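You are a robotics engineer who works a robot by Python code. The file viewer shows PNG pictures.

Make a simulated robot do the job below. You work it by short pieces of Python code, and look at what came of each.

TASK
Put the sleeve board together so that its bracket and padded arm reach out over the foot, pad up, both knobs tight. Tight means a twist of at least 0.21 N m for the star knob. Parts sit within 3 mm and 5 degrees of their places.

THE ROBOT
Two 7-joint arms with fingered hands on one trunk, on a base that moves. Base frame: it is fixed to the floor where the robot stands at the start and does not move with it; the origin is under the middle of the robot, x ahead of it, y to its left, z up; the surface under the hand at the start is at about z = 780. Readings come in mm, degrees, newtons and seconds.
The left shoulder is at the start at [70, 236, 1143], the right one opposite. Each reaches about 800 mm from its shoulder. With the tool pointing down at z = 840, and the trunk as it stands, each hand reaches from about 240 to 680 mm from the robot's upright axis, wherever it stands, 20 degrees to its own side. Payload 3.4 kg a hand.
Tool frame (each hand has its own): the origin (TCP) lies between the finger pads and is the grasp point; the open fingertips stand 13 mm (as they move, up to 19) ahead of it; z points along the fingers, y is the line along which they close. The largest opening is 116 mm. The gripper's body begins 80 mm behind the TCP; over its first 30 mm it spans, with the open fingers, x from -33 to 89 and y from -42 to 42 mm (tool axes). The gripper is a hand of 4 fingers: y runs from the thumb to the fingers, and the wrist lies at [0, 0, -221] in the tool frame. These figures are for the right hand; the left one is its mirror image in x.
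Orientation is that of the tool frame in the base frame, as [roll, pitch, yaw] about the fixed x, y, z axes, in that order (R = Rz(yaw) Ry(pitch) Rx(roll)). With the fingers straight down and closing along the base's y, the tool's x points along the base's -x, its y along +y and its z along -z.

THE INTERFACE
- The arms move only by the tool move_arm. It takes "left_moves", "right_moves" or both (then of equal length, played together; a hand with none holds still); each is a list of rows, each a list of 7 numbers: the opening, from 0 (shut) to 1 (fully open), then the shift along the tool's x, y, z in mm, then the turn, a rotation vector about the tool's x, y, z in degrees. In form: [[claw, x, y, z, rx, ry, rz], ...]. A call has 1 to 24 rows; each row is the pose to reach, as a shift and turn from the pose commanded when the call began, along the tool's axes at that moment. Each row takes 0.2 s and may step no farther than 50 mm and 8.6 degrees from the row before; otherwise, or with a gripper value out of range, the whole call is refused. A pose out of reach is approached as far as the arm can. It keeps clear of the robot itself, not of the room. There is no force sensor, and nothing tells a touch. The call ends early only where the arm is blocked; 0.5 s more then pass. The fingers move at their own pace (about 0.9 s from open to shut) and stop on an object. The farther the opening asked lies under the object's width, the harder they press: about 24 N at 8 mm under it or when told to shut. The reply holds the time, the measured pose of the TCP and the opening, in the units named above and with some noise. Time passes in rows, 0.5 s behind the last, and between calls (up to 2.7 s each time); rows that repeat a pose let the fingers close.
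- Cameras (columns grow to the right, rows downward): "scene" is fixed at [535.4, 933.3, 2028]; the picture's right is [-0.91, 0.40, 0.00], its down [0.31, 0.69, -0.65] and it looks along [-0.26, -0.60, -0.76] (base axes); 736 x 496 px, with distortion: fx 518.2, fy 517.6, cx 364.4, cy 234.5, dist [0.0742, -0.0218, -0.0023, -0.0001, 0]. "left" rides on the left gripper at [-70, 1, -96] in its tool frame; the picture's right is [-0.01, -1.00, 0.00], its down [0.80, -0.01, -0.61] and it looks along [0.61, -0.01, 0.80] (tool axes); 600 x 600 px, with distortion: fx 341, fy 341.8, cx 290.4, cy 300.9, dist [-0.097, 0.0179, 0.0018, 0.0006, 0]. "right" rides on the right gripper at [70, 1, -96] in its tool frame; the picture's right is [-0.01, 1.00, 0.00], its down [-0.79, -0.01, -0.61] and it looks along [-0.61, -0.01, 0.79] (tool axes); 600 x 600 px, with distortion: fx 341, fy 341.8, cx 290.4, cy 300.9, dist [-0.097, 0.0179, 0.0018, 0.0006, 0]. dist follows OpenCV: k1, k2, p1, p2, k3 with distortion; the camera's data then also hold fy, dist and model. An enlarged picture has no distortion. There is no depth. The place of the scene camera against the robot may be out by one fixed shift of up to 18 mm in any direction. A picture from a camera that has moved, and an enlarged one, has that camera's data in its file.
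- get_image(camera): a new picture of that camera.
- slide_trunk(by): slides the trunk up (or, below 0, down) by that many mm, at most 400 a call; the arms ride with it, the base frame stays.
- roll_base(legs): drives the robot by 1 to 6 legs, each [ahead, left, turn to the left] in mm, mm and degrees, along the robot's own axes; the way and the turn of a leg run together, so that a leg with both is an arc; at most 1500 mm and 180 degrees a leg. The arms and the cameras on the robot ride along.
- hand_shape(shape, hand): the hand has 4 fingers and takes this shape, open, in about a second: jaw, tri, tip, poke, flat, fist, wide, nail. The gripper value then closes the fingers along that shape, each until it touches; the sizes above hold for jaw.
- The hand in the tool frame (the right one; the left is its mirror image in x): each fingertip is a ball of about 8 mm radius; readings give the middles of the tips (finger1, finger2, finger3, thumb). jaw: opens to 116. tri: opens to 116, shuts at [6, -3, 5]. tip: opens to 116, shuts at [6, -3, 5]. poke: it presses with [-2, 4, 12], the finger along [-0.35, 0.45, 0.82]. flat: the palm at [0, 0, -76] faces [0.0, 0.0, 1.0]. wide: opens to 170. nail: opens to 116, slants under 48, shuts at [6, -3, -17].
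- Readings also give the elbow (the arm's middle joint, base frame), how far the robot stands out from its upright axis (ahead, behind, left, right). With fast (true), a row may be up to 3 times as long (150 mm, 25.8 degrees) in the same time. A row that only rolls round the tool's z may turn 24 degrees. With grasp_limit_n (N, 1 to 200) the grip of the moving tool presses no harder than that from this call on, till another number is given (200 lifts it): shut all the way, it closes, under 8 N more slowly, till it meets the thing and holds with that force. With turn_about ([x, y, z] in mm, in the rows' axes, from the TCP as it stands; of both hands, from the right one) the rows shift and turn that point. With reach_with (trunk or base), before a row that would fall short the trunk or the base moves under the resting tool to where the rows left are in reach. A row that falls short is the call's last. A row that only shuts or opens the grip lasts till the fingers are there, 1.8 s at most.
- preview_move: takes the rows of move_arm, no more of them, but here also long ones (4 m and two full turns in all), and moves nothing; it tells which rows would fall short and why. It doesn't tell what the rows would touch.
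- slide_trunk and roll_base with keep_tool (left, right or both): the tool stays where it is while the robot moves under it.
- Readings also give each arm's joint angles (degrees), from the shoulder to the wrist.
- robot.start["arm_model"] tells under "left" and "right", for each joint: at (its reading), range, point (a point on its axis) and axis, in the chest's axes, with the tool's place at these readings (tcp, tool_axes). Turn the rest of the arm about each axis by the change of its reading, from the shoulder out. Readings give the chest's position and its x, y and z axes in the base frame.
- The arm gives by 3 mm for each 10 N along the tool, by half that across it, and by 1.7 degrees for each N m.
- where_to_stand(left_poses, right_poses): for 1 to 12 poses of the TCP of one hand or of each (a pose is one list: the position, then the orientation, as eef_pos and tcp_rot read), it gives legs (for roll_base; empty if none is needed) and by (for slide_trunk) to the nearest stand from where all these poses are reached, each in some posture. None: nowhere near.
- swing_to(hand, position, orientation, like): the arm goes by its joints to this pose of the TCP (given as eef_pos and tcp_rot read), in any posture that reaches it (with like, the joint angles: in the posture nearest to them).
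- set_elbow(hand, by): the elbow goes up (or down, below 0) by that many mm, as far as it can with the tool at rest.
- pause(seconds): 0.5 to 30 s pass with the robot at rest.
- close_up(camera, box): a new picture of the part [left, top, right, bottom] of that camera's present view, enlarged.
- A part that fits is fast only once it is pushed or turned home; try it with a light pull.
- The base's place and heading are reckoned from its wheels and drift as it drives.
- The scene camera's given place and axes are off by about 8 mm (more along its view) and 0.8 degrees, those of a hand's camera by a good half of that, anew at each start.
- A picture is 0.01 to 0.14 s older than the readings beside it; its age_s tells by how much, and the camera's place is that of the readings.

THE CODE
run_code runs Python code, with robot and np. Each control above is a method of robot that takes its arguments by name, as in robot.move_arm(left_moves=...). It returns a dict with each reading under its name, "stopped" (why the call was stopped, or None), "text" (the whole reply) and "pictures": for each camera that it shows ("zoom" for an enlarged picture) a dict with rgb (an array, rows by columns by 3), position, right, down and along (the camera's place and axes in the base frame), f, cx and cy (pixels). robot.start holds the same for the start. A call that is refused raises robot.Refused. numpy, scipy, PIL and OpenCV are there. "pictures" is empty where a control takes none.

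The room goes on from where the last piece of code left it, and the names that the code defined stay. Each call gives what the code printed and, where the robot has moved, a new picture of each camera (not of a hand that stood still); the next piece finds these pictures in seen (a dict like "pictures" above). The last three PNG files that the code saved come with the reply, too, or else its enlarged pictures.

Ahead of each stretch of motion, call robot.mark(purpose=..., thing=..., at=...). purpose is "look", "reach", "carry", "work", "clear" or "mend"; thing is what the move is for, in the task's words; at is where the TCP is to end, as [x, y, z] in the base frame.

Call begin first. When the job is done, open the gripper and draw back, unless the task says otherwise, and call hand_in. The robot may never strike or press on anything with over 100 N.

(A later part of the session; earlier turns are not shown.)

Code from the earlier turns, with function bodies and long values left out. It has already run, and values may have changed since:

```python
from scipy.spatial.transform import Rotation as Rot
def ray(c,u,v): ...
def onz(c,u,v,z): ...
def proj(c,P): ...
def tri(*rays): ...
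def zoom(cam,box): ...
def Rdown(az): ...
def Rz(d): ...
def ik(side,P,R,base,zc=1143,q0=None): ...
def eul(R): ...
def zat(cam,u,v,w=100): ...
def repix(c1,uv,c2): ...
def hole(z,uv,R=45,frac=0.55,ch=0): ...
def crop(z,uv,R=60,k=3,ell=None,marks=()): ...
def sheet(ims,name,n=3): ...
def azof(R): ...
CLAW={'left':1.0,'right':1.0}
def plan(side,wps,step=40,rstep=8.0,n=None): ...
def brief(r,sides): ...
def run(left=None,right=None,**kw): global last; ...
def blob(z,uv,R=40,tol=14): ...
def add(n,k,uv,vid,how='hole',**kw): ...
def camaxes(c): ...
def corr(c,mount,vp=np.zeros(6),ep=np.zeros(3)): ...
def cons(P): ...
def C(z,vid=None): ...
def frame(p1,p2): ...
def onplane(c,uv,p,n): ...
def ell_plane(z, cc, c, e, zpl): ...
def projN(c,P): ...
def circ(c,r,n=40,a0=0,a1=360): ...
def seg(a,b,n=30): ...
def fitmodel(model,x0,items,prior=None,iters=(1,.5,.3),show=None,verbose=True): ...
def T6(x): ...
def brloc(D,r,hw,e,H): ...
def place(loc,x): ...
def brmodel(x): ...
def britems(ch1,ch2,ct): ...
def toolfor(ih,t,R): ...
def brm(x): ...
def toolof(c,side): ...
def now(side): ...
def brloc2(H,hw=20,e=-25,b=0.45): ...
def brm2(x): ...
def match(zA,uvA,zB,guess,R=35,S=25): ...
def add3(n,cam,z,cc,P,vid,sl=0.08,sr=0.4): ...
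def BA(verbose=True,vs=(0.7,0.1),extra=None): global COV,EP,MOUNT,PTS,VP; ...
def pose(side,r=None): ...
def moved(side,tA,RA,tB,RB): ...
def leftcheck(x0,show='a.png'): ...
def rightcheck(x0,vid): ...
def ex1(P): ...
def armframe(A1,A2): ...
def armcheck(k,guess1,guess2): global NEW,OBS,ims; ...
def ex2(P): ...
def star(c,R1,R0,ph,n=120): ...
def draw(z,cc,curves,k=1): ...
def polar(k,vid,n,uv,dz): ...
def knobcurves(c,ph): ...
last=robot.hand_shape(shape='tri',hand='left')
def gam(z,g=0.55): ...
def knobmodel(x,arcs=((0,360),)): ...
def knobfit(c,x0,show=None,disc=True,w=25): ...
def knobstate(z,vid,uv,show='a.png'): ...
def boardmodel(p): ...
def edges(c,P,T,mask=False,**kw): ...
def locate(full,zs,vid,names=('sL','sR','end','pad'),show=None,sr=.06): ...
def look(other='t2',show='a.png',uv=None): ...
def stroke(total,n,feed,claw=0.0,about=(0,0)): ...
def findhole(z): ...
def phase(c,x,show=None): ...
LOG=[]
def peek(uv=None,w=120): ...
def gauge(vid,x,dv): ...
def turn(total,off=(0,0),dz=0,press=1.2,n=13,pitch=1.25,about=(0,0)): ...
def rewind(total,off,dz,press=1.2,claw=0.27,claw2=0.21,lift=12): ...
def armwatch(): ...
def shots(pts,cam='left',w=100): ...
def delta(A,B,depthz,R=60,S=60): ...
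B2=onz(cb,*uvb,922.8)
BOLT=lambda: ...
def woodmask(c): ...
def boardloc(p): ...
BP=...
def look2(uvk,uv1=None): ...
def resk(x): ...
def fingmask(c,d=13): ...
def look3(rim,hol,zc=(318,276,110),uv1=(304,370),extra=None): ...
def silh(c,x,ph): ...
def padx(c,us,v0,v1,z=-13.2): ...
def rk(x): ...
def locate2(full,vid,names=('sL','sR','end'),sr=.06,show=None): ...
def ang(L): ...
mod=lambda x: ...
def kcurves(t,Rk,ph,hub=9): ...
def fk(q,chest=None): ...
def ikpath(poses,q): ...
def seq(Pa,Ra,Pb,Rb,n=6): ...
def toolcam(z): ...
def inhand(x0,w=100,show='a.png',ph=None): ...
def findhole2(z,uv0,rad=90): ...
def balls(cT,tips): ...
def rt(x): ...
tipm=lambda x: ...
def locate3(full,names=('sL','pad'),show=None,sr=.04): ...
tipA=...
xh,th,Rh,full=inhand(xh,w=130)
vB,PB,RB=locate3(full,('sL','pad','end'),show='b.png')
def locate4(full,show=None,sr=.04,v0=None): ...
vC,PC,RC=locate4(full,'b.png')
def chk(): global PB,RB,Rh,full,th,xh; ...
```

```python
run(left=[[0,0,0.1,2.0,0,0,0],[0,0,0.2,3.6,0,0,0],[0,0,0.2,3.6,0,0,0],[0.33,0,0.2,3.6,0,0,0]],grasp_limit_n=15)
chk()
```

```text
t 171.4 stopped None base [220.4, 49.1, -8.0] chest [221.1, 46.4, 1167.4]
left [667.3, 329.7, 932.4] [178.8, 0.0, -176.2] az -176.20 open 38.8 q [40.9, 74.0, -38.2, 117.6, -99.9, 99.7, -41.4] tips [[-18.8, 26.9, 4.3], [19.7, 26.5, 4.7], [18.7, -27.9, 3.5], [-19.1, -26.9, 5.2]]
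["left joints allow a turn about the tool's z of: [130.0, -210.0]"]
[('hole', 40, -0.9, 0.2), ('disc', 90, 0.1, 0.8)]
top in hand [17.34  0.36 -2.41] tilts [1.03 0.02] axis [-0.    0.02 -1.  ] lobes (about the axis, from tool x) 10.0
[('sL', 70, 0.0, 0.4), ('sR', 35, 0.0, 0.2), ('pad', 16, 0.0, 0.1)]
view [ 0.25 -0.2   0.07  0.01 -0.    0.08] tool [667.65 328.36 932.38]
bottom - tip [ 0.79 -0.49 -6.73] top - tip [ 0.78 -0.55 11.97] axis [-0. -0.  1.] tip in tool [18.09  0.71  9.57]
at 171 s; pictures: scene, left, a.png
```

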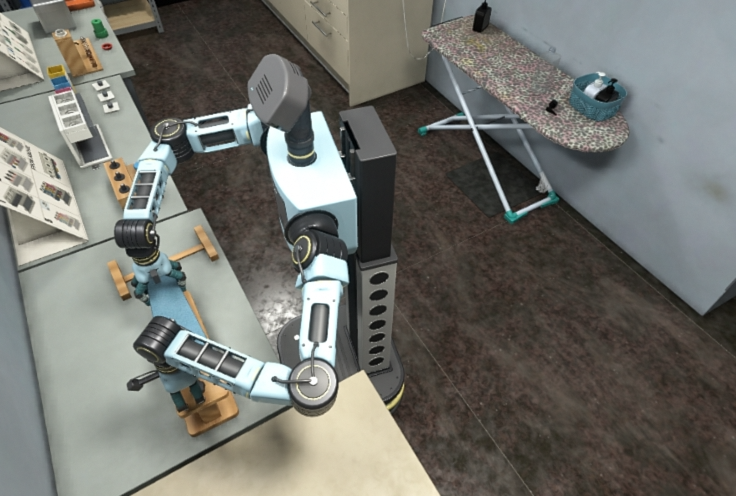

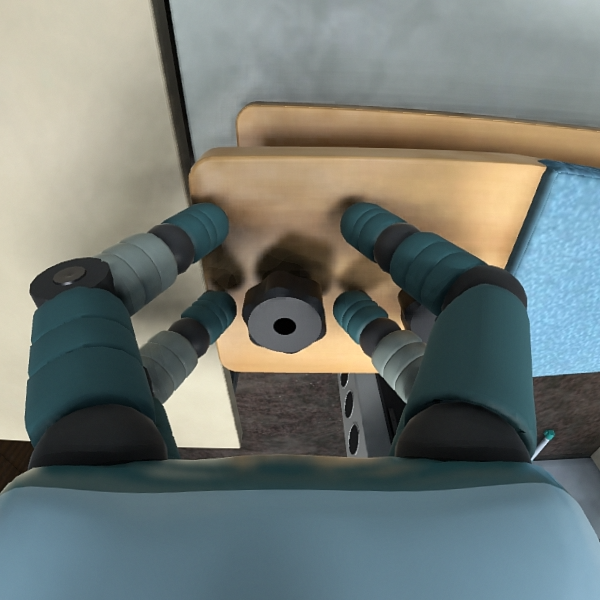

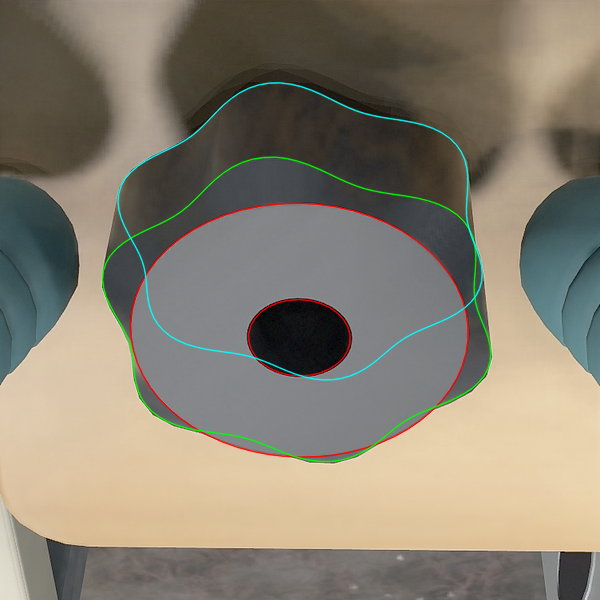

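```python
Rl=Rot.from_rotvec([1.2,0,0],degrees=True).as_matrix(); upT=-Rl[:,2]
rv=lambda a,f=1:[float(v) for v in Rot.from_matrix(Rot.from_rotvec([1.2*f,0,0],degrees=True).as_matrix()@Rz(a)).as_rotvec(degrees=True)]
ctr=np.array([17.9,0.5,0]); tot=170
fl=lambda p:[float(v) for v in p]
rows=[[0.33]+fl(ctr*.5+upT*5)+rv(0,.5),[0.30]+fl(ctr+upT*12)+rv(-7)]
for i in range(1,8): rows.append([0.28]+fl(ctr+upT*12)+rv(-7-(tot-14)*i/7))
rows+=[[0.24]+fl(ctr+upT*7)+rv(-tot),[0.24]+fl(ctr+upT*1.2)+rv(-tot)]
robot.mark(purpose='reach',thing='second star knob',at=[650.3,328.0,933.5])
run(left=rows)
x,ih=peek()
```

```text
t 174.2 stopped None base [220.4, 49.1, -8.0] chest [221.0, 46.5, 1167.4]
left [651.1, 327.3, 932.8] [179.9, -0.2, -6.0] az -6.00 open 27.3 q [35.3, 77.9, -33.5, 121.7, -97.4, 96.9, 130.0] tips [[-18.9, 21.5, 5.1], [19.4, 20.8, 4.4], [19.0, -22.7, 5.4], [-19.4, -21.5, 4.1]]
["left joints allow a turn about the tool's z of: [300.0, -40.0]"]
[('hole', 48, -1.3, 0.9), ('disc', 89, 0.2, 0.9)]
[649.2  328.24 933.48   0.1    0.34] in hand [-2.39  0.28 -1.35] tool [651.6  328.28 932.14] [179.96  -0.19  -5.91] 
top - tip [-1.51 -0.27 10.68] bottom - tip [-1.62 -0.24 -8.32]
lobes at 13.5, against the hand 19.4 | board px [array([-25.3, -10.6]), array([-23.6,  -2.6])]
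at 174 s; pictures: scene, left, a.png
```

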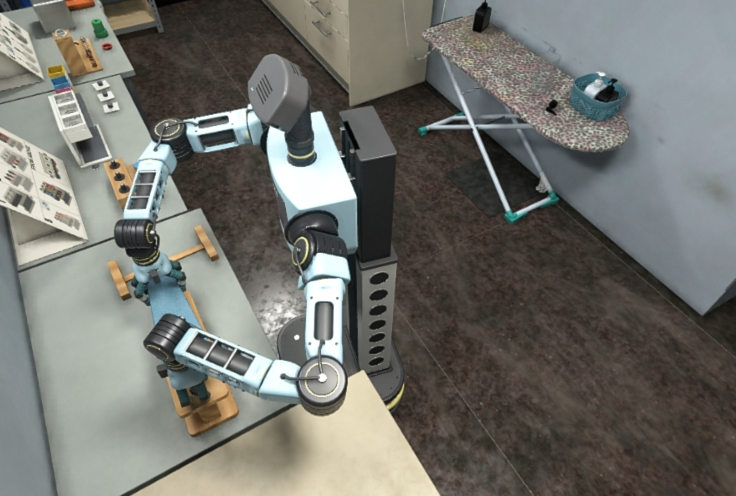

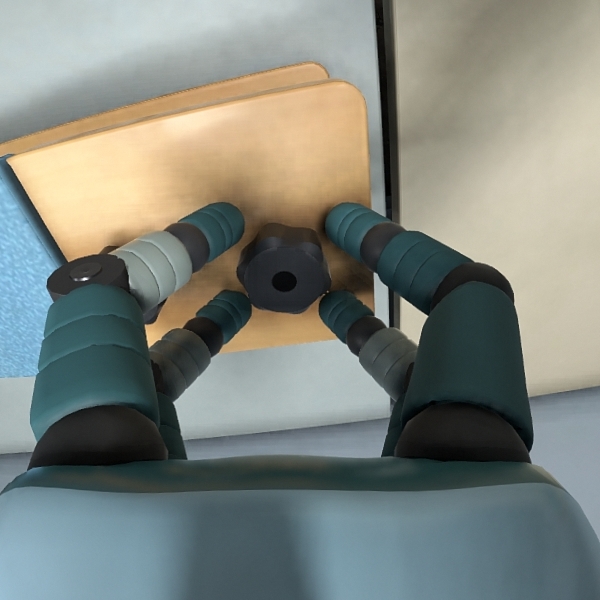

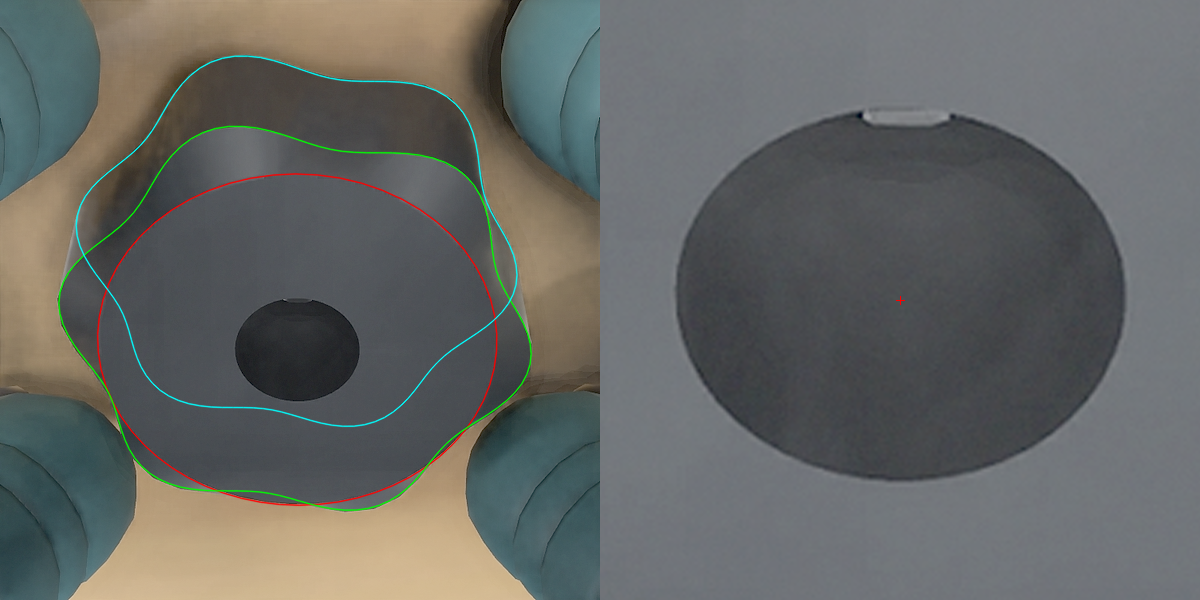

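```python
print(gauge(LOG[-1][0],x,-57.7))
def turn2(total,off=(0,0),dz=0,pre=0,press=1.0,pitch=1.25):
    rows=[]; cl=CLAW['left']; o=[float(off[0]),float(off[1])]
    if abs(dz)+abs(off[0])+abs(off[1])>0.3:
        a=float(np.clip(pre,-8,8)); rows.append([cl]+o+[dz,0,0,a])
        if abs(pre-a)>0.1: rows.append([cl]+o+[dz,0,0,pre])
    else:
        o=[0,0]; dz=0
        if pre: rows.append([cl,0,0,0,0,0,pre])
    rows+=[[0.0]+o+[dz,0,0,pre],[0.0]+o+[dz+press,0,0,pre+6]]
    n=int(np.ceil((total-6)/23.5))
    for i in range(1,n+1):
        th=6+(total-6)*i/n; rows.append([0.0]+o+[dz+press+pitch*th/360,0,0,pre+th])
    return rows
robot.mark(purpose='work',thing='second star knob',at=[649.5,327.5,931.0])
run(left=turn2(310,(-1.7,0.2),0,-20,press=0.8))
x,ih=peek()
```

```text
10.845833333219275
t 179.3 stopped None base [220.4, 49.1, -8.0] chest [221.4, 46.8, 1167.4]
left [649.2, 328.0, 931.4] [179.5, 0.1, 63.6] az 63.60 open 9.3 q [38.0, 79.5, -37.3, 122.1, -96.6, 94.9, -160.3] tips [[-18.8, 12.3, 3.9], [19.3, 7.1, 2.7], [19.4, -6.5, 3.0], [-19.3, -11.8, 3.3]]
["left joints allow a turn about the tool's z of: [10.0, -330.0]"]
[('hole', 48, -1.3, 0.5), ('disc', 88, 0.2, 0.8)]
[649.78 326.34 933.86  -0.12   0.09] in hand [-2.02 -0.06 -1.89] tool [650.75 328.11 931.96] [179.52   0.11  63.57] 
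top - tip [-0.93 -2.17 11.06] bottom - tip [-0.96 -2.21 -7.94]
lobes at 4.5, against the hand 0.9 | board px [array([-25.3, -10.6]), array([-23.6,  -2.4])]
at 179 s; pictures: scene, left, a.png
```

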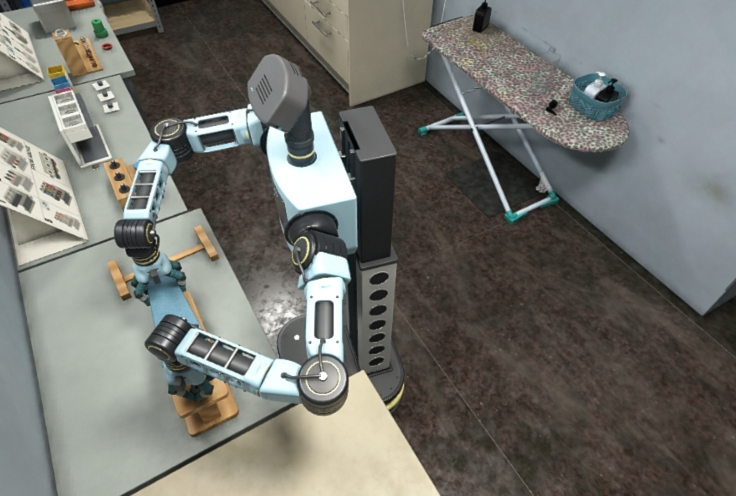

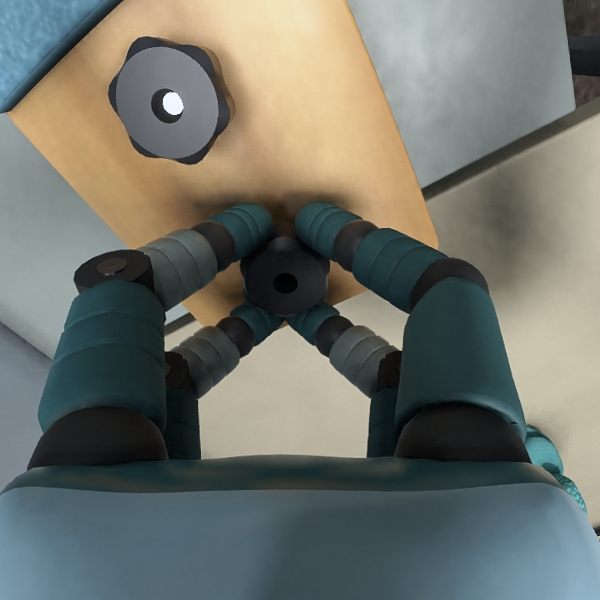

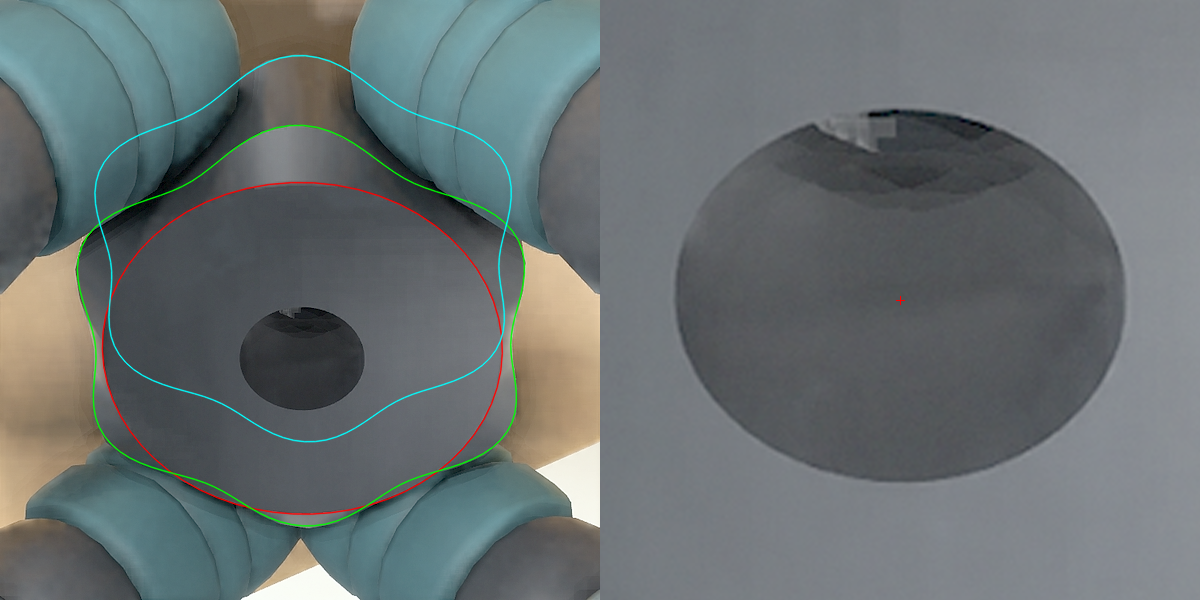

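```python
def cycle(total=300,back=300,off=(0,0),dz=-1.3,zt=-0.7):
    run(left=rewind(back,off,dz,press=1.3,claw2=0.23))
    x,ih=peek()
    assert np.hypot(ih[0]+0.5,ih[1])<3.5 and abs(ih[2]-zt)<3.5,'look'
    rel=(LOG[-1][2]-azof(LOG[-1][4])+30)%60-30
    o=np.array([ih[0]+0.7,ih[1]]); o=o if np.linalg.norm(o)>0.9 else np.zeros(2)
    d=ih[2]-zt; d=float(d) if abs(d)>1.2 else 0
    print('corr',o,d,rel)
    run(left=turn2(total,o,d,float(-rel) if abs(rel)>6 else 0,press=0.8))
    return peek()
x,ih=cycle(off=(-0.6,0))
```

```text
t 183.9 stopped None base [220.4, 49.1, -8.0] chest [220.5, 48.4, 1167.8]
left [648.6, 326.2, 933.4] [179.8, -0.2, 3.8] az 3.80 open 26.2 q [34.8, 78.5, -33.5, 122.2, -97.2, 96.2, 139.9] tips [[-18.6, 20.7, 4.4], [18.5, 20.9, 4.9], [19.3, -20.9, 4.9], [-18.9, -21.3, 3.7]]
["left joints allow a turn about the tool's z of: [310.0, -30.0]"]
[('hole', 48, -1.1, 0.8), ('disc', 88, 0.2, 0.7)]
[649.15 327.23 933.26  -0.05   0.36] in hand [-0.33  0.6  -0.49] tool [649.44 327.86 932.76] [179.89  -0.13   3.86] 
top - tip [-1.56 -1.27 10.46] bottom - tip [-1.68 -1.29 -8.54]
lobes at 4.5, against the hand 0.6 | board px [array([-25.3, -10.6]), array([-23.4,  -2.6])]
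corr [0. 0.] 0 0.6431193552431793
t 188.2 stopped None base [220.4, 49.1, -8.0] chest [220.8, 48.4, 1168.6]
left [650.5, 325.8, 930.2] [179.5, 0.0, 63.9] az 63.90 open 10.0 q [37.9, 79.6, -37.5, 122.4, -96.8, 94.6, -159.8] tips [[-19.2, 8.8, 3.7], [19.1, 8.7, 3.0], [19.2, -10.1, 4.0], [-20.7, -8.7, 3.3]]
["left joints allow a turn about the tool's z of: [10.0, -330.0]"]
[('hole', 48, -1.3, 0.5), ('disc', 87, 0.2, 0.8)]
[649.79 327.19 932.37  -0.22  -0.12] in hand [-0.9  -0.27 -1.66] tool [650.43 327.88 930.71] [179.6    0.07  64.05] 
top - tip [-0.92 -1.32  9.57] bottom - tip [-0.88 -1.39 -9.43]
lobes at 13.5, against the hand 9.5 | board px [array([-25.3, -10.4]), array([-23.4,  -2.4])]
at 188 s; pictures: scene, a.png
```

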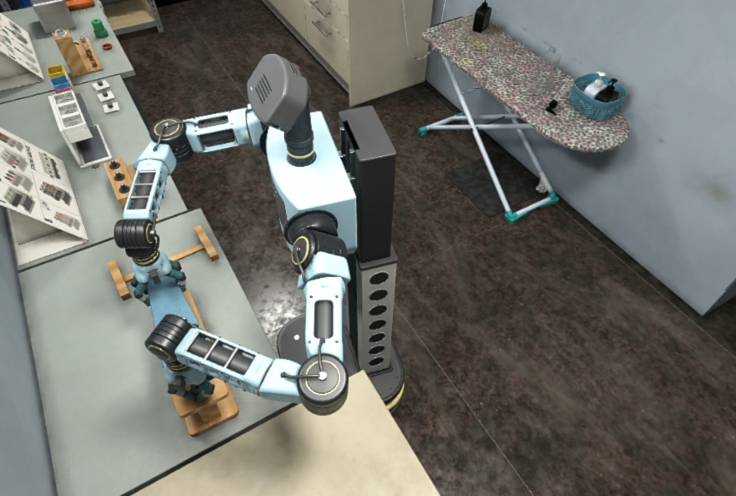

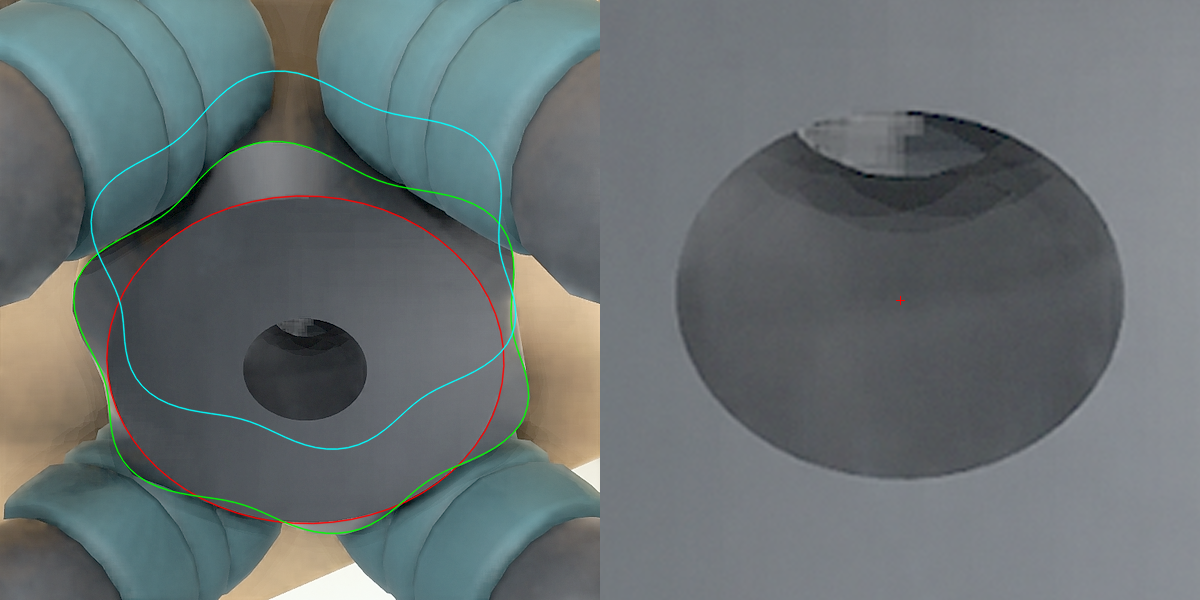

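```python
print(gauge(LOG[-1][0],x,-40.7))
def backfor():
    # roll back that brings the fingers onto the valleys, with the wrist inside its range
    az=azof(LOG[-1][4]); ph=LOG[-1][2]; b=(ph-az)%60+300
    j7=last['left_joint angles'][6]
    while j7+b>165: b-=60
    return float(b), float(min(j7+b+162,315))
for zt in (0.0,0.6):
    b,tt=backfor(); print('back',b,'stroke',tt)
    x,ih=cycle(total=tt,back=b,dz=-1.6,zt=zt)
```

```text
8.78763236872544
back 309.45379523221175 stroke 311.65379523221173
t 192.9 stopped None base [220.4, 49.1, -8.0] chest [221.0, 47.4, 1168.4]
left [647.3, 327.7, 932.4] [179.8, 0.0, 13.3] az 13.30 open 25.7 q [34.6, 78.3, -33.4, 122.3, -97.3, 96.3, 149.5] tips [[-19.6, 20.7, 5.0], [19.3, 20.7, 4.1], [19.2, -20.7, 5.2], [-18.8, -21.3, 5.2]]
["left joints allow a turn about the tool's z of: [320.0, -20.0]"]
[('hole', 48, -1.2, 0.4), ('disc', 90, 0.2, 0.8)]
[648.66 328.13 932.9   -0.1    0.38] in hand [ 0.41 -0.12  0.32] tool [648.3  327.92 933.22] [179.92   0.06  13.33] 
top - tip [-2.05 -0.38 10.1 ] bottom - tip [-2.17 -0.41 -8.9 ]
lobes at 15.5, against the hand 2.2 | board px [array([-25.3, -10.6]), array([-23.6,  -2.4])]
corr [ 1.1 -0.1] 0 2.1668065112877812
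t 197.2 stopped None base [220.3, 49.1, -7.9] chest [220.7, 47.4, 1168.4]
left [648.6, 327.8, 930.8] [179.8, 0.0, 61.6] az 61.60 open 7.4 q [38.3, 79.0, -37.9, 121.8, -97.1, 95.0, -162.4] tips [[-19.0, 10.3, 4.2], [18.8, 8.8, 3.0], [18.7, -9.5, 3.9], [-19.9, -9.1, 3.2]]
["left joints allow a turn about the tool's z of: [10.0, -330.0]"]
[('hole', 48, -1.1, 0.7), ('disc', 88, 0.2, 0.8)]
[650.11 327.22 931.18  -0.18  -0.19] in hand [-1.1  -0.45 -0.85] tool [651.04 327.97 930.33] [179.78   0.06  61.6 ] 
top - tip [-0.6  -1.29  8.38] bottom - tip [ -0.53  -1.35 -10.62]
lobes at 13.0, against the hand 11.4 | board px [array([-25.3, -10.6]), array([-23.6,  -2.4])]
back 311.397593264216 stroke 310.997593264216
t 201.8 stopped None base [220.4, 49.1, -8.0] chest [221.5, 46.7, 1168.2]
left [650.2, 328.1, 933.1] [-180.0, -0.1, 13.0] az 13.00 open 25.1 q [36.0, 77.9, -34.3, 121.8, -97.4, 97.1, 149.1] tips [[-19.0, 20.9, 5.2], [18.8, 21.3, 5.1], [19.7, -20.4, 4.9], [-17.7, -21.2, 4.7]]
["left joints allow a turn about the tool's z of: [320.0, -20.0]"]
[('hole', 48, -1.2, 0.4), ('disc', 88, 0.3, 1.0)]
[649.23 326.09 929.51  -0.2    0.48] in hand [-1.84  0.19  1.52] tool [650.99 326.68 931.03] [-179.84    0.06   13.05] 
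top - tip [-1.48 -2.42  6.71] bottom - tip [ -1.64  -2.49 -12.29]
lobes at 13.5, against the hand 0.5 | board px [array([-25.3, -10.4]), array([-23.4,  -2.4])]
corr [-1.1  0.2] 0 0.45124184311274007
t 206.0 stopped None base [220.4, 49.1, -8.0] chest [222.7, 46.4, 1166.7]
left [648.8, 327.9, 929.9] [179.6, 0.0, 61.7] az 61.70 open 6.9 q [38.4, 79.7, -37.9, 122.4, -96.6, 94.7, -161.9] tips [[-19.1, 9.6, 3.4], [19.4, 9.1, 3.8], [18.5, -10.8, 3.9], [-21.1, -5.2, 1.8]]
["left joints allow a turn about the tool's z of: [10.0, -330.0]"]
[('hole', 48, -1.2, 0.8), ('disc', 88, 0.3, 0.9)]
[649.11 328.2  929.16  -0.18  -0.26] in hand [-0.62 -0.54 -0.35] tool [649.88 328.49 928.82] [179.57  -0.02  61.73] 
top - tip [-1.6  -0.31  6.36] bottom - tip [ -1.52  -0.36 -12.64]
lobes at 13.5, against the hand 11.8 | board px [array([-24.4, -10.6]), array([-23.3,  -2.4])]
at 206 s; pictures: scene, left, a.png
```

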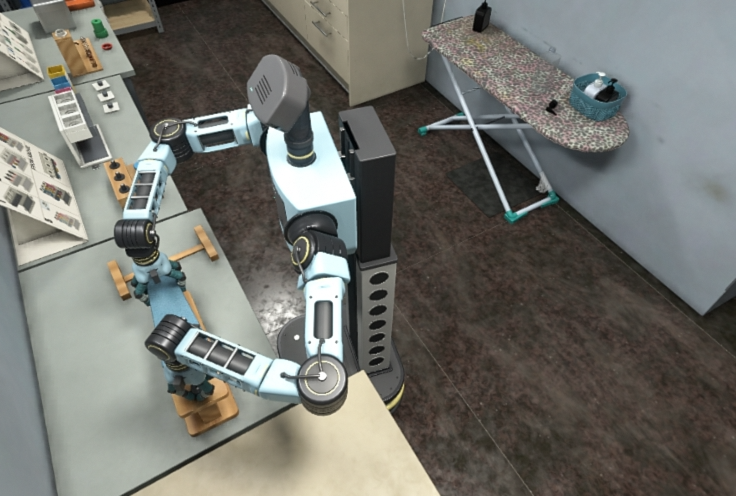

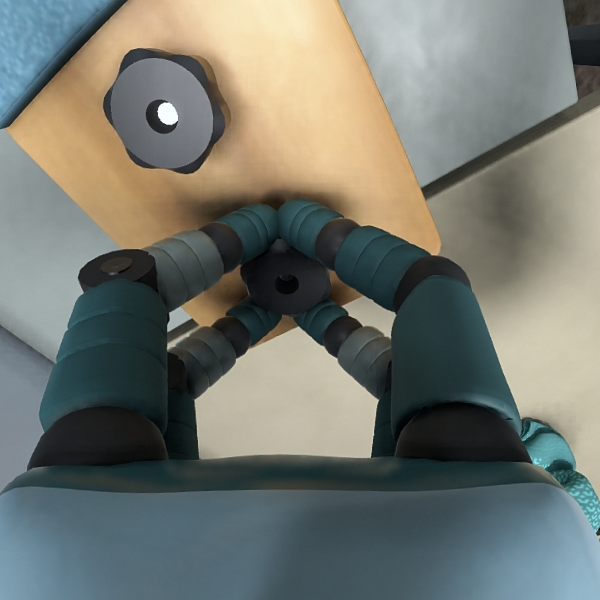

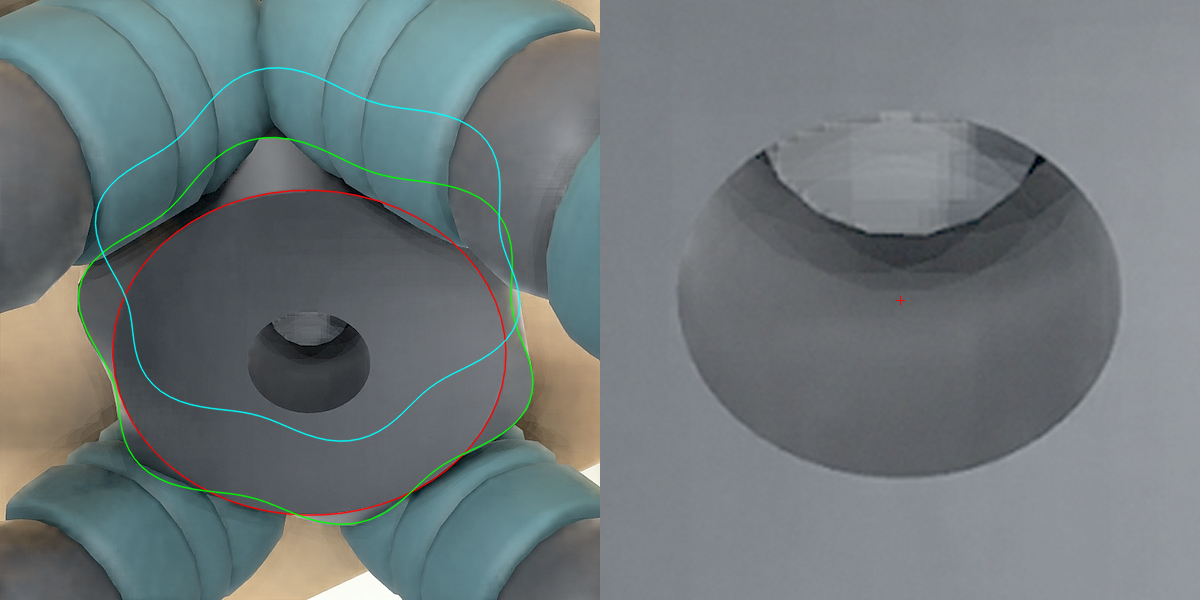

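```python
print(gauge(LOG[-1][0],x,-22))
def rewind2(total,off,dz,claw=0.27,claw2=0.23,lift=12):
    rows=[[0.07,0,0,-2.5,0,0,0],[0.14,0,0,-6,0,0,0],[0.23,off[0]*.5,off[1]*.5,-10,0,0,0],[claw,off[0],off[1],-lift,0,0,-8]]
    n=int(np.ceil((total-16)/23.8))
    for i in range(1,n+1): rows.append([claw,off[0],off[1],-lift,0,0,-8-(total-16)*i/n])
    return rows+[[claw2,off[0],off[1],dz*.3-lift*.7,0,0,-total],[claw2,off[0],off[1],dz,0,0,-total]]
b,tt=backfor(); print(b)
run(left=rewind2(b,(0,0),-1.2))
x,ih=peek()
assert np.hypot(ih[0]+0.5,ih[1])<3.5
o=np.array([ih[0]+0.7,ih[1]]); o=o if np.linalg.norm(o)>0.9 else np.zeros(2); print(o)
azS=azof(LOG[-1][4])
run(left=turn2(220,o,0,0,press=0.6))
x,ih=peek(); print('lag',(azof(LOG[-1][4])-(azS-220)+180)%360-180)
```

```text
6.746466543222368
311.7744825510624
t 210.3 stopped None base [220.4, 49.1, -8.0] chest [222.6, 47.7, 1169.6]
left [647.9, 327.1, 930.9] [-179.9, 0.2, 13.8] az 13.80 open 24.2 q [34.4, 78.1, -33.5, 122.2, -97.6, 96.5, 150.1] tips [[-19.2, 21.2, 4.6], [18.7, 21.5, 5.6], [19.4, -21.0, 5.2], [-18.0, -20.9, 4.6]]
["left joints allow a turn about the tool's z of: [320.0, -20.0]"]
[('hole', 48, -1.2, 0.4), ('disc', 90, 0.2, 0.9)]
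[649.02 327.04 929.41  -0.13   0.36] in hand [0.44 0.   0.68] tool [648.59 326.93 930.1 ] [-179.88    0.17   13.87] 
top - tip [-1.69 -1.47  6.61] bottom - tip [ -1.81  -1.51 -12.39]
lobes at 13.5, against the hand 59.6 | board px [array([-23.9, -10.6]), array([-22.6,  -2.7])]
[1.1 0. ]
t 213.9 stopped None base [220.3, 49.1, -7.9] chest [222.5, 47.9, 1169.6]
left [647.7, 327.2, 929.3] [-179.8, 0.1, 153.3] az 153.30 open 5.9 q [37.1, 78.9, -36.8, 121.9, -97.1, 95.2, -70.5] tips [[-19.6, 10.8, 3.9], [19.2, 9.1, 2.4], [19.6, -8.8, 4.3], [-20.2, -8.7, 4.3]]
["left joints allow a turn about the tool's z of: [100.0, -240.0]"]
[('hole', 48, -1.3, 0.4), ('disc', 90, 0.1, 0.3)]
[649.82 327.83 927.92   0.06  -0.03] in hand [-1.19  0.16  0.04] tool [648.68 328.21 927.96] [-179.87    0.03  153.46] 
top - tip [-0.89 -0.68  5.12] bottom - tip [ -0.88  -0.66 -13.88]
lobes at 44.0, against the hand 10.5 | board px [array([-23.9, -10.6]), array([-22.7,  -2.7])]
lag -0.40813019004303897
at 214 s; pictures: scene, left, a.png
```

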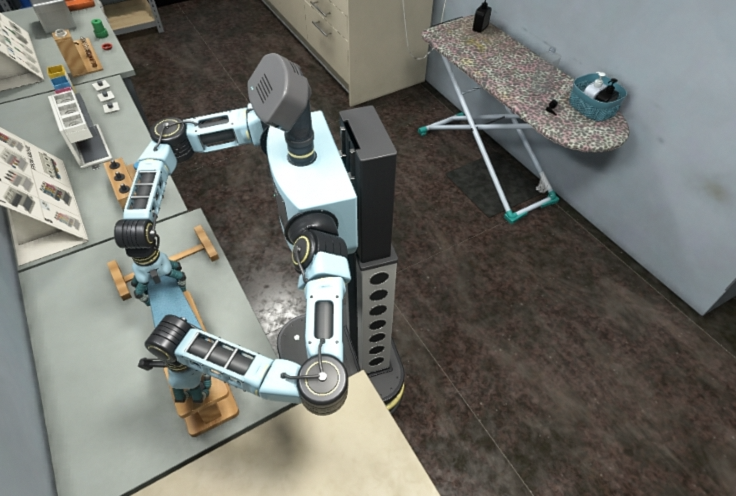

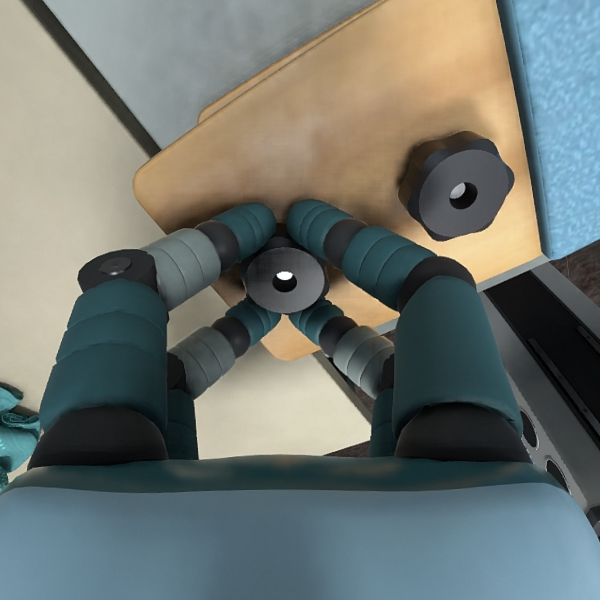

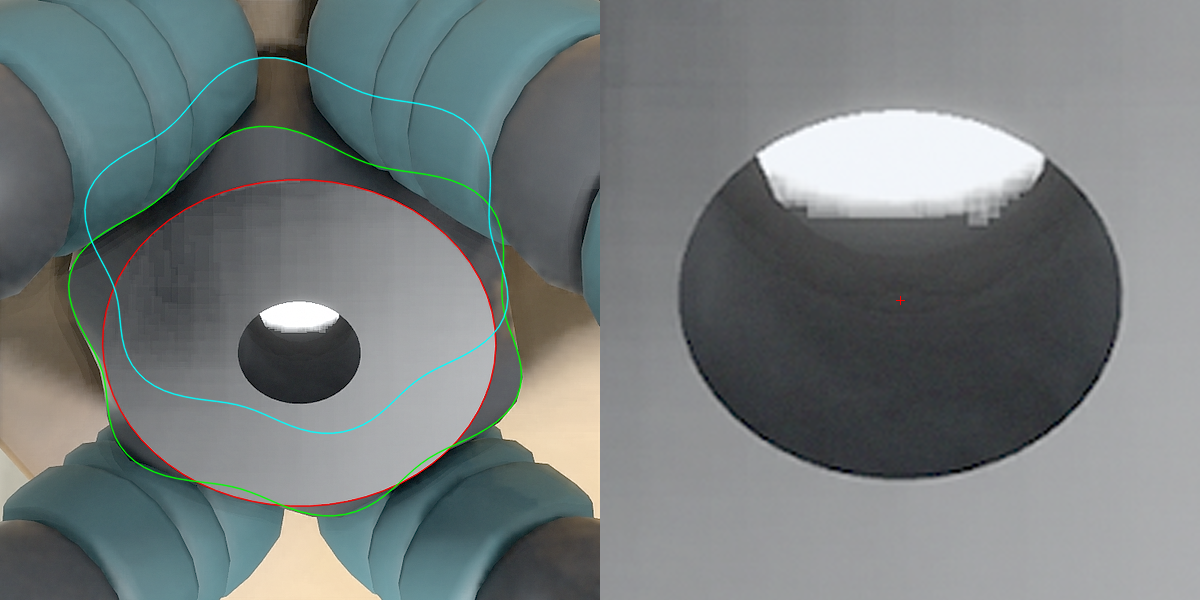

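```python
def azm(n=6):
    a=np.array([azof(now('left')[1]) for _ in range(n)]); a=np.degrees(np.unwrap(np.radians(a))); return a.mean(),a.std()
a0,sd=azm(); print(a0,sd)
AZC=[a0]   # free-running reference
def step(d,feed=None,**kw):
    n=int(np.ceil(abs(d)/12)); f=1.25*d/360 if feed is None else feed
    run(left=[[0.0,0,0,f*i/n,0,0,d*i/n] for i in range(1,n+1)],**kw)
    AZC[0]-=d; a,sd=azm(); x,ih=peek()
    lag=(a-AZC[0]+180)%360-180; print('az %.2f (%.2f) lag %.2f -> %.2f N m'%(a,sd,lag,lag/1.7)); return lag
lag=step(30,grasp_limit_n=200)
```

```text
153.4610664101667 0.0
t 215.2 stopped None base [220.4, 49.2, -7.9] chest [220.8, 48.0, 1168.2]
left [650.0, 329.3, 928.6] [-179.7, -0.1, 123.5] az 123.50 open 5.0 q [37.6, 78.6, -37.2, 121.5, -97.2, 95.5, -100.5] tips [[-19.1, 8.7, 3.0], [18.5, 8.0, 1.9], [19.6, -8.8, 4.3], [-21.5, 2.1, -2.0]]
["left joints allow a turn about the tool's z of: [70.0, -270.0]"]
[('hole', 48, -1.3, 0.5), ('disc', 71, 0.2, 0.6)]
[650.81 327.54 928.49  -0.05  -0.03] in hand [-1.3  -1.8  -0.39] tool [651.6  329.62 928.09] [-179.8     0.01  123.49] 
top - tip [ 0.1  -0.97  5.69] bottom - tip [  0.12  -0.98 -13.31]
lobes at 12.0, against the hand 8.5 | board px [array([-23.8, -10.6]), array([-22.4,  -3.2])]
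az 123.49 (0.00) lag 0.03 -> 0.02 N m
at 215 s; pictures: scene, left, a.png
```

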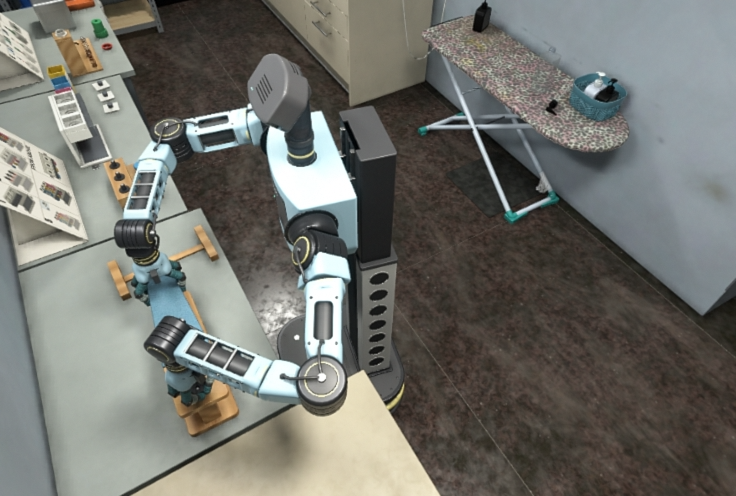

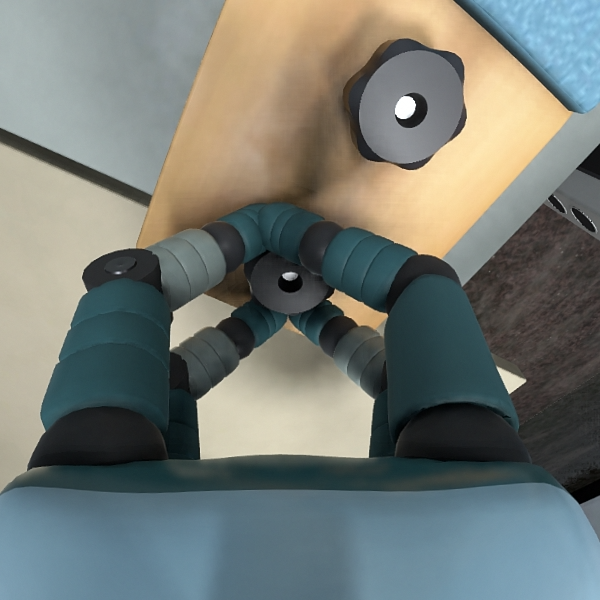

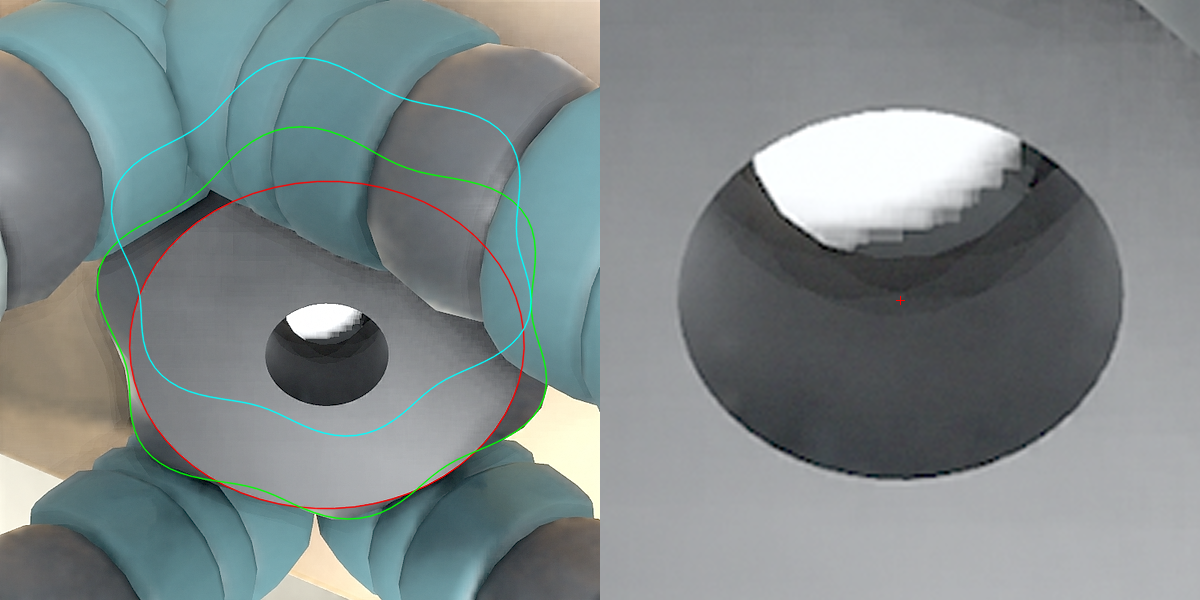

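```python
lag=step(30)
```

```text
t 216.4 stopped None base [220.4, 49.1, -8.0] chest [222.7, 47.9, 1169.4]
left [649.8, 327.6, 929.8] [-180.0, 0.0, 93.9] az 93.90 open 4.9 q [37.8, 78.9, -37.6, 121.8, -97.2, 95.2, -130.0] tips [[-19.1, 8.7, 3.0], [19.4, 5.8, 1.7], [19.6, -8.8, 4.3], [-21.5, 2.1, -2.0]]
["left joints allow a turn about the tool's z of: [40.0, -300.0]"]
[('hole', 48, -0.8, 0.6), ('disc', 67, 0.3, 1.3)]
[648.74 327.27 928.75   0.99  -0.97] in hand [-1.5  -2.01 -0.47] tool [650.64 328.91 928.28] [-179.93    0.1    93.97] 
top - tip [-1.96 -1.24  5.95] bottom - tip [ -1.64  -0.91 -13.05]
lobes at 43.5, against the hand 9.5 | board px [array([-23.2, -10.7]), array([-21.6,  -3.4])]
az 93.97 (0.00) lag 0.51 -> 0.30 N m
at 216 s; pictures: scene, left, a.png
```

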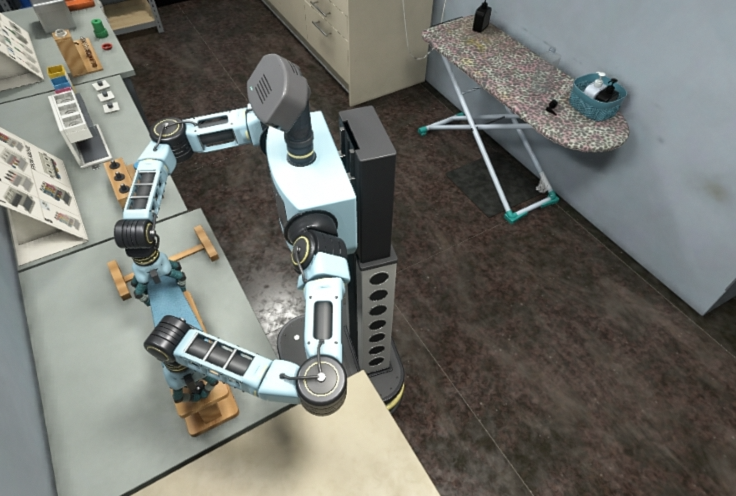

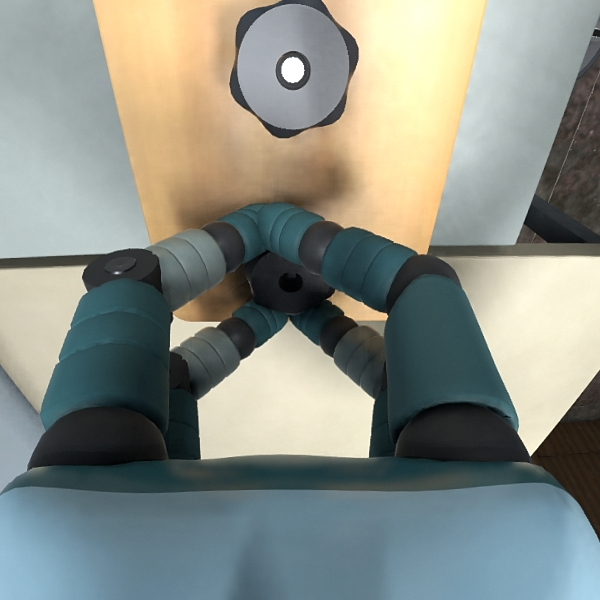

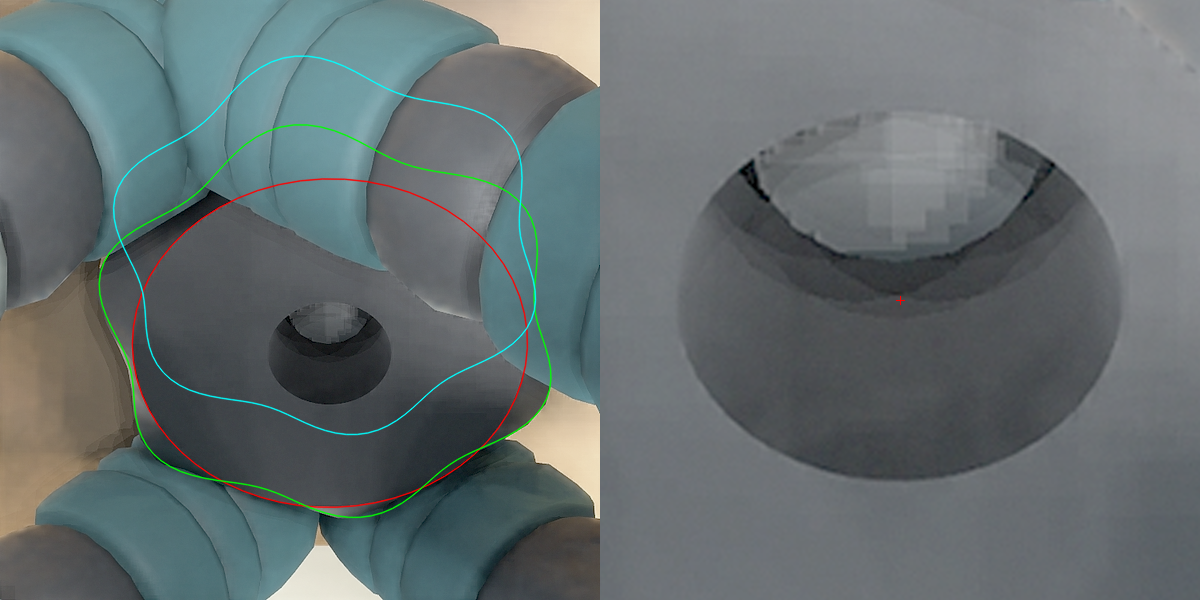

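```python
lag=step(15,feed=0)
```

```text
t 217.2 stopped None base [220.4, 49.1, -8.0] chest [222.8, 47.4, 1169.4]
left [650.2, 327.1, 929.8] [-180.0, 0.1, 79.1] az 79.10 open 5.0 q [38.0, 78.8, -37.7, 121.6, -97.1, 95.2, -145.0] tips [[-19.1, 8.7, 3.0], [19.4, 5.8, 1.7], [19.6, -8.8, 4.3], [-21.5, 2.1, -2.0]]
["left joints allow a turn about the tool's z of: [20.0, -310.0]"]
[('hole', 48, -0.5, 0.6), ('disc', 64, 0.1, 1.1)]
[647.79 326.84 929.71   1.23  -1.14] in hand [-1.47 -2.25 -0.2 ] tool [650.27 327.86 929.5 ] [-179.84    0.33   79.14] 
top - tip [-2.92 -1.67  6.91] bottom - tip [ -2.54  -1.26 -12.08]
lobes at 30.0, against the hand 10.9 | board px [array([-22.7, -10.7]), array([-21.4,  -3.4])]
az 79.14 (0.00) lag 0.67 -> 0.40 N m
at 217 s; pictures: scene, left, a.png
```

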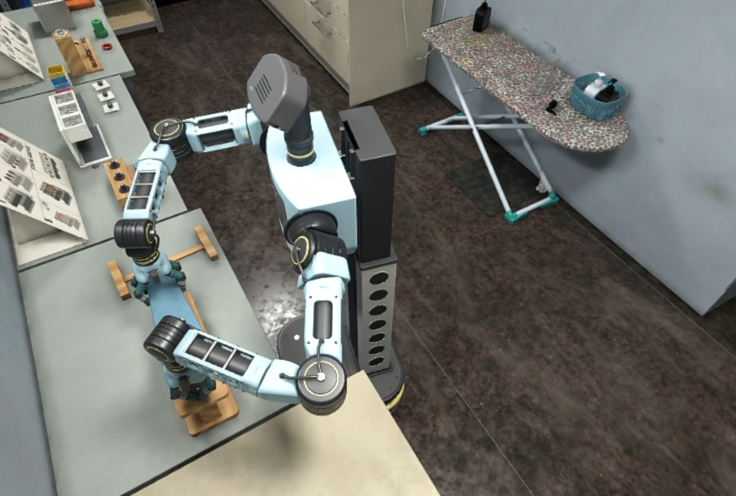

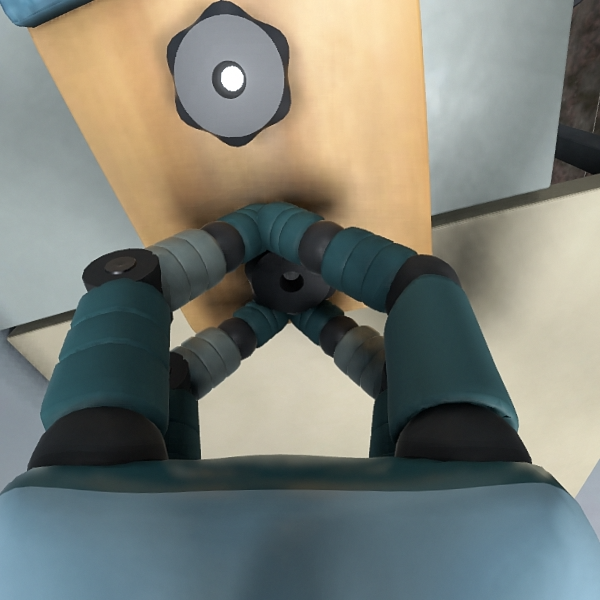

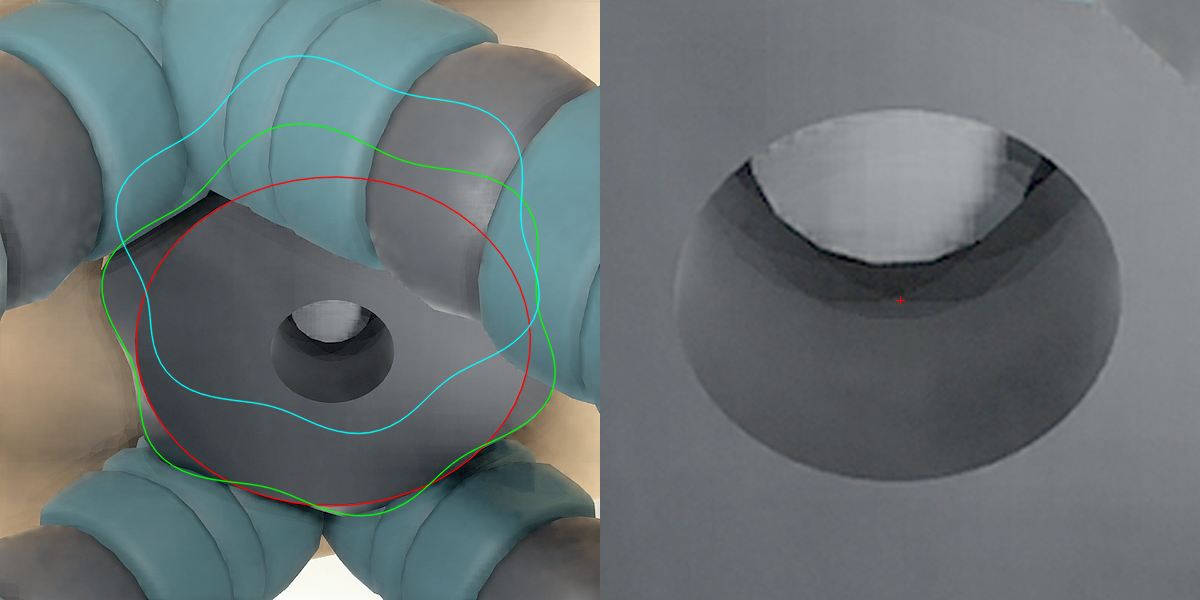

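```python
lag=step(18,feed=0)
```

```text
t 218.2 stopped None base [220.4, 49.1, -8.0] chest [223.1, 48.3, 1169.4]
left [651.2, 326.1, 929.1] [180.0, 0.0, 60.9] az 60.90 open 5.0 q [38.2, 78.8, -38.0, 121.7, -97.3, 95.2, -162.9] tips [[-19.1, 8.7, 3.0], [19.4, 5.8, 1.7], [19.6, -8.8, 4.3], [-21.5, 2.1, -2.0]]
["left joints allow a turn about the tool's z of: [10.0, -330.0]"]
[('hole', 48, -0.5, 0.8), ('disc', 68, 0.0, 1.3)]
[647.93 327.32 929.24   1.12  -1.27] in hand [-1.57 -2.39 -0.18] tool [650.78 327.54 929.05] [-179.91    0.04   61.05] 
top - tip [-2.78 -1.19  6.44] bottom - tip [ -2.36  -0.82 -12.55]
lobes at 13.0, against the hand 11.9 | board px [array([-22.7, -10.7]), array([-21.3,  -3.3])]
az 61.05 (0.00) lag 0.59 -> 0.35 N m
at 218 s; pictures: scene, left, a.png
```

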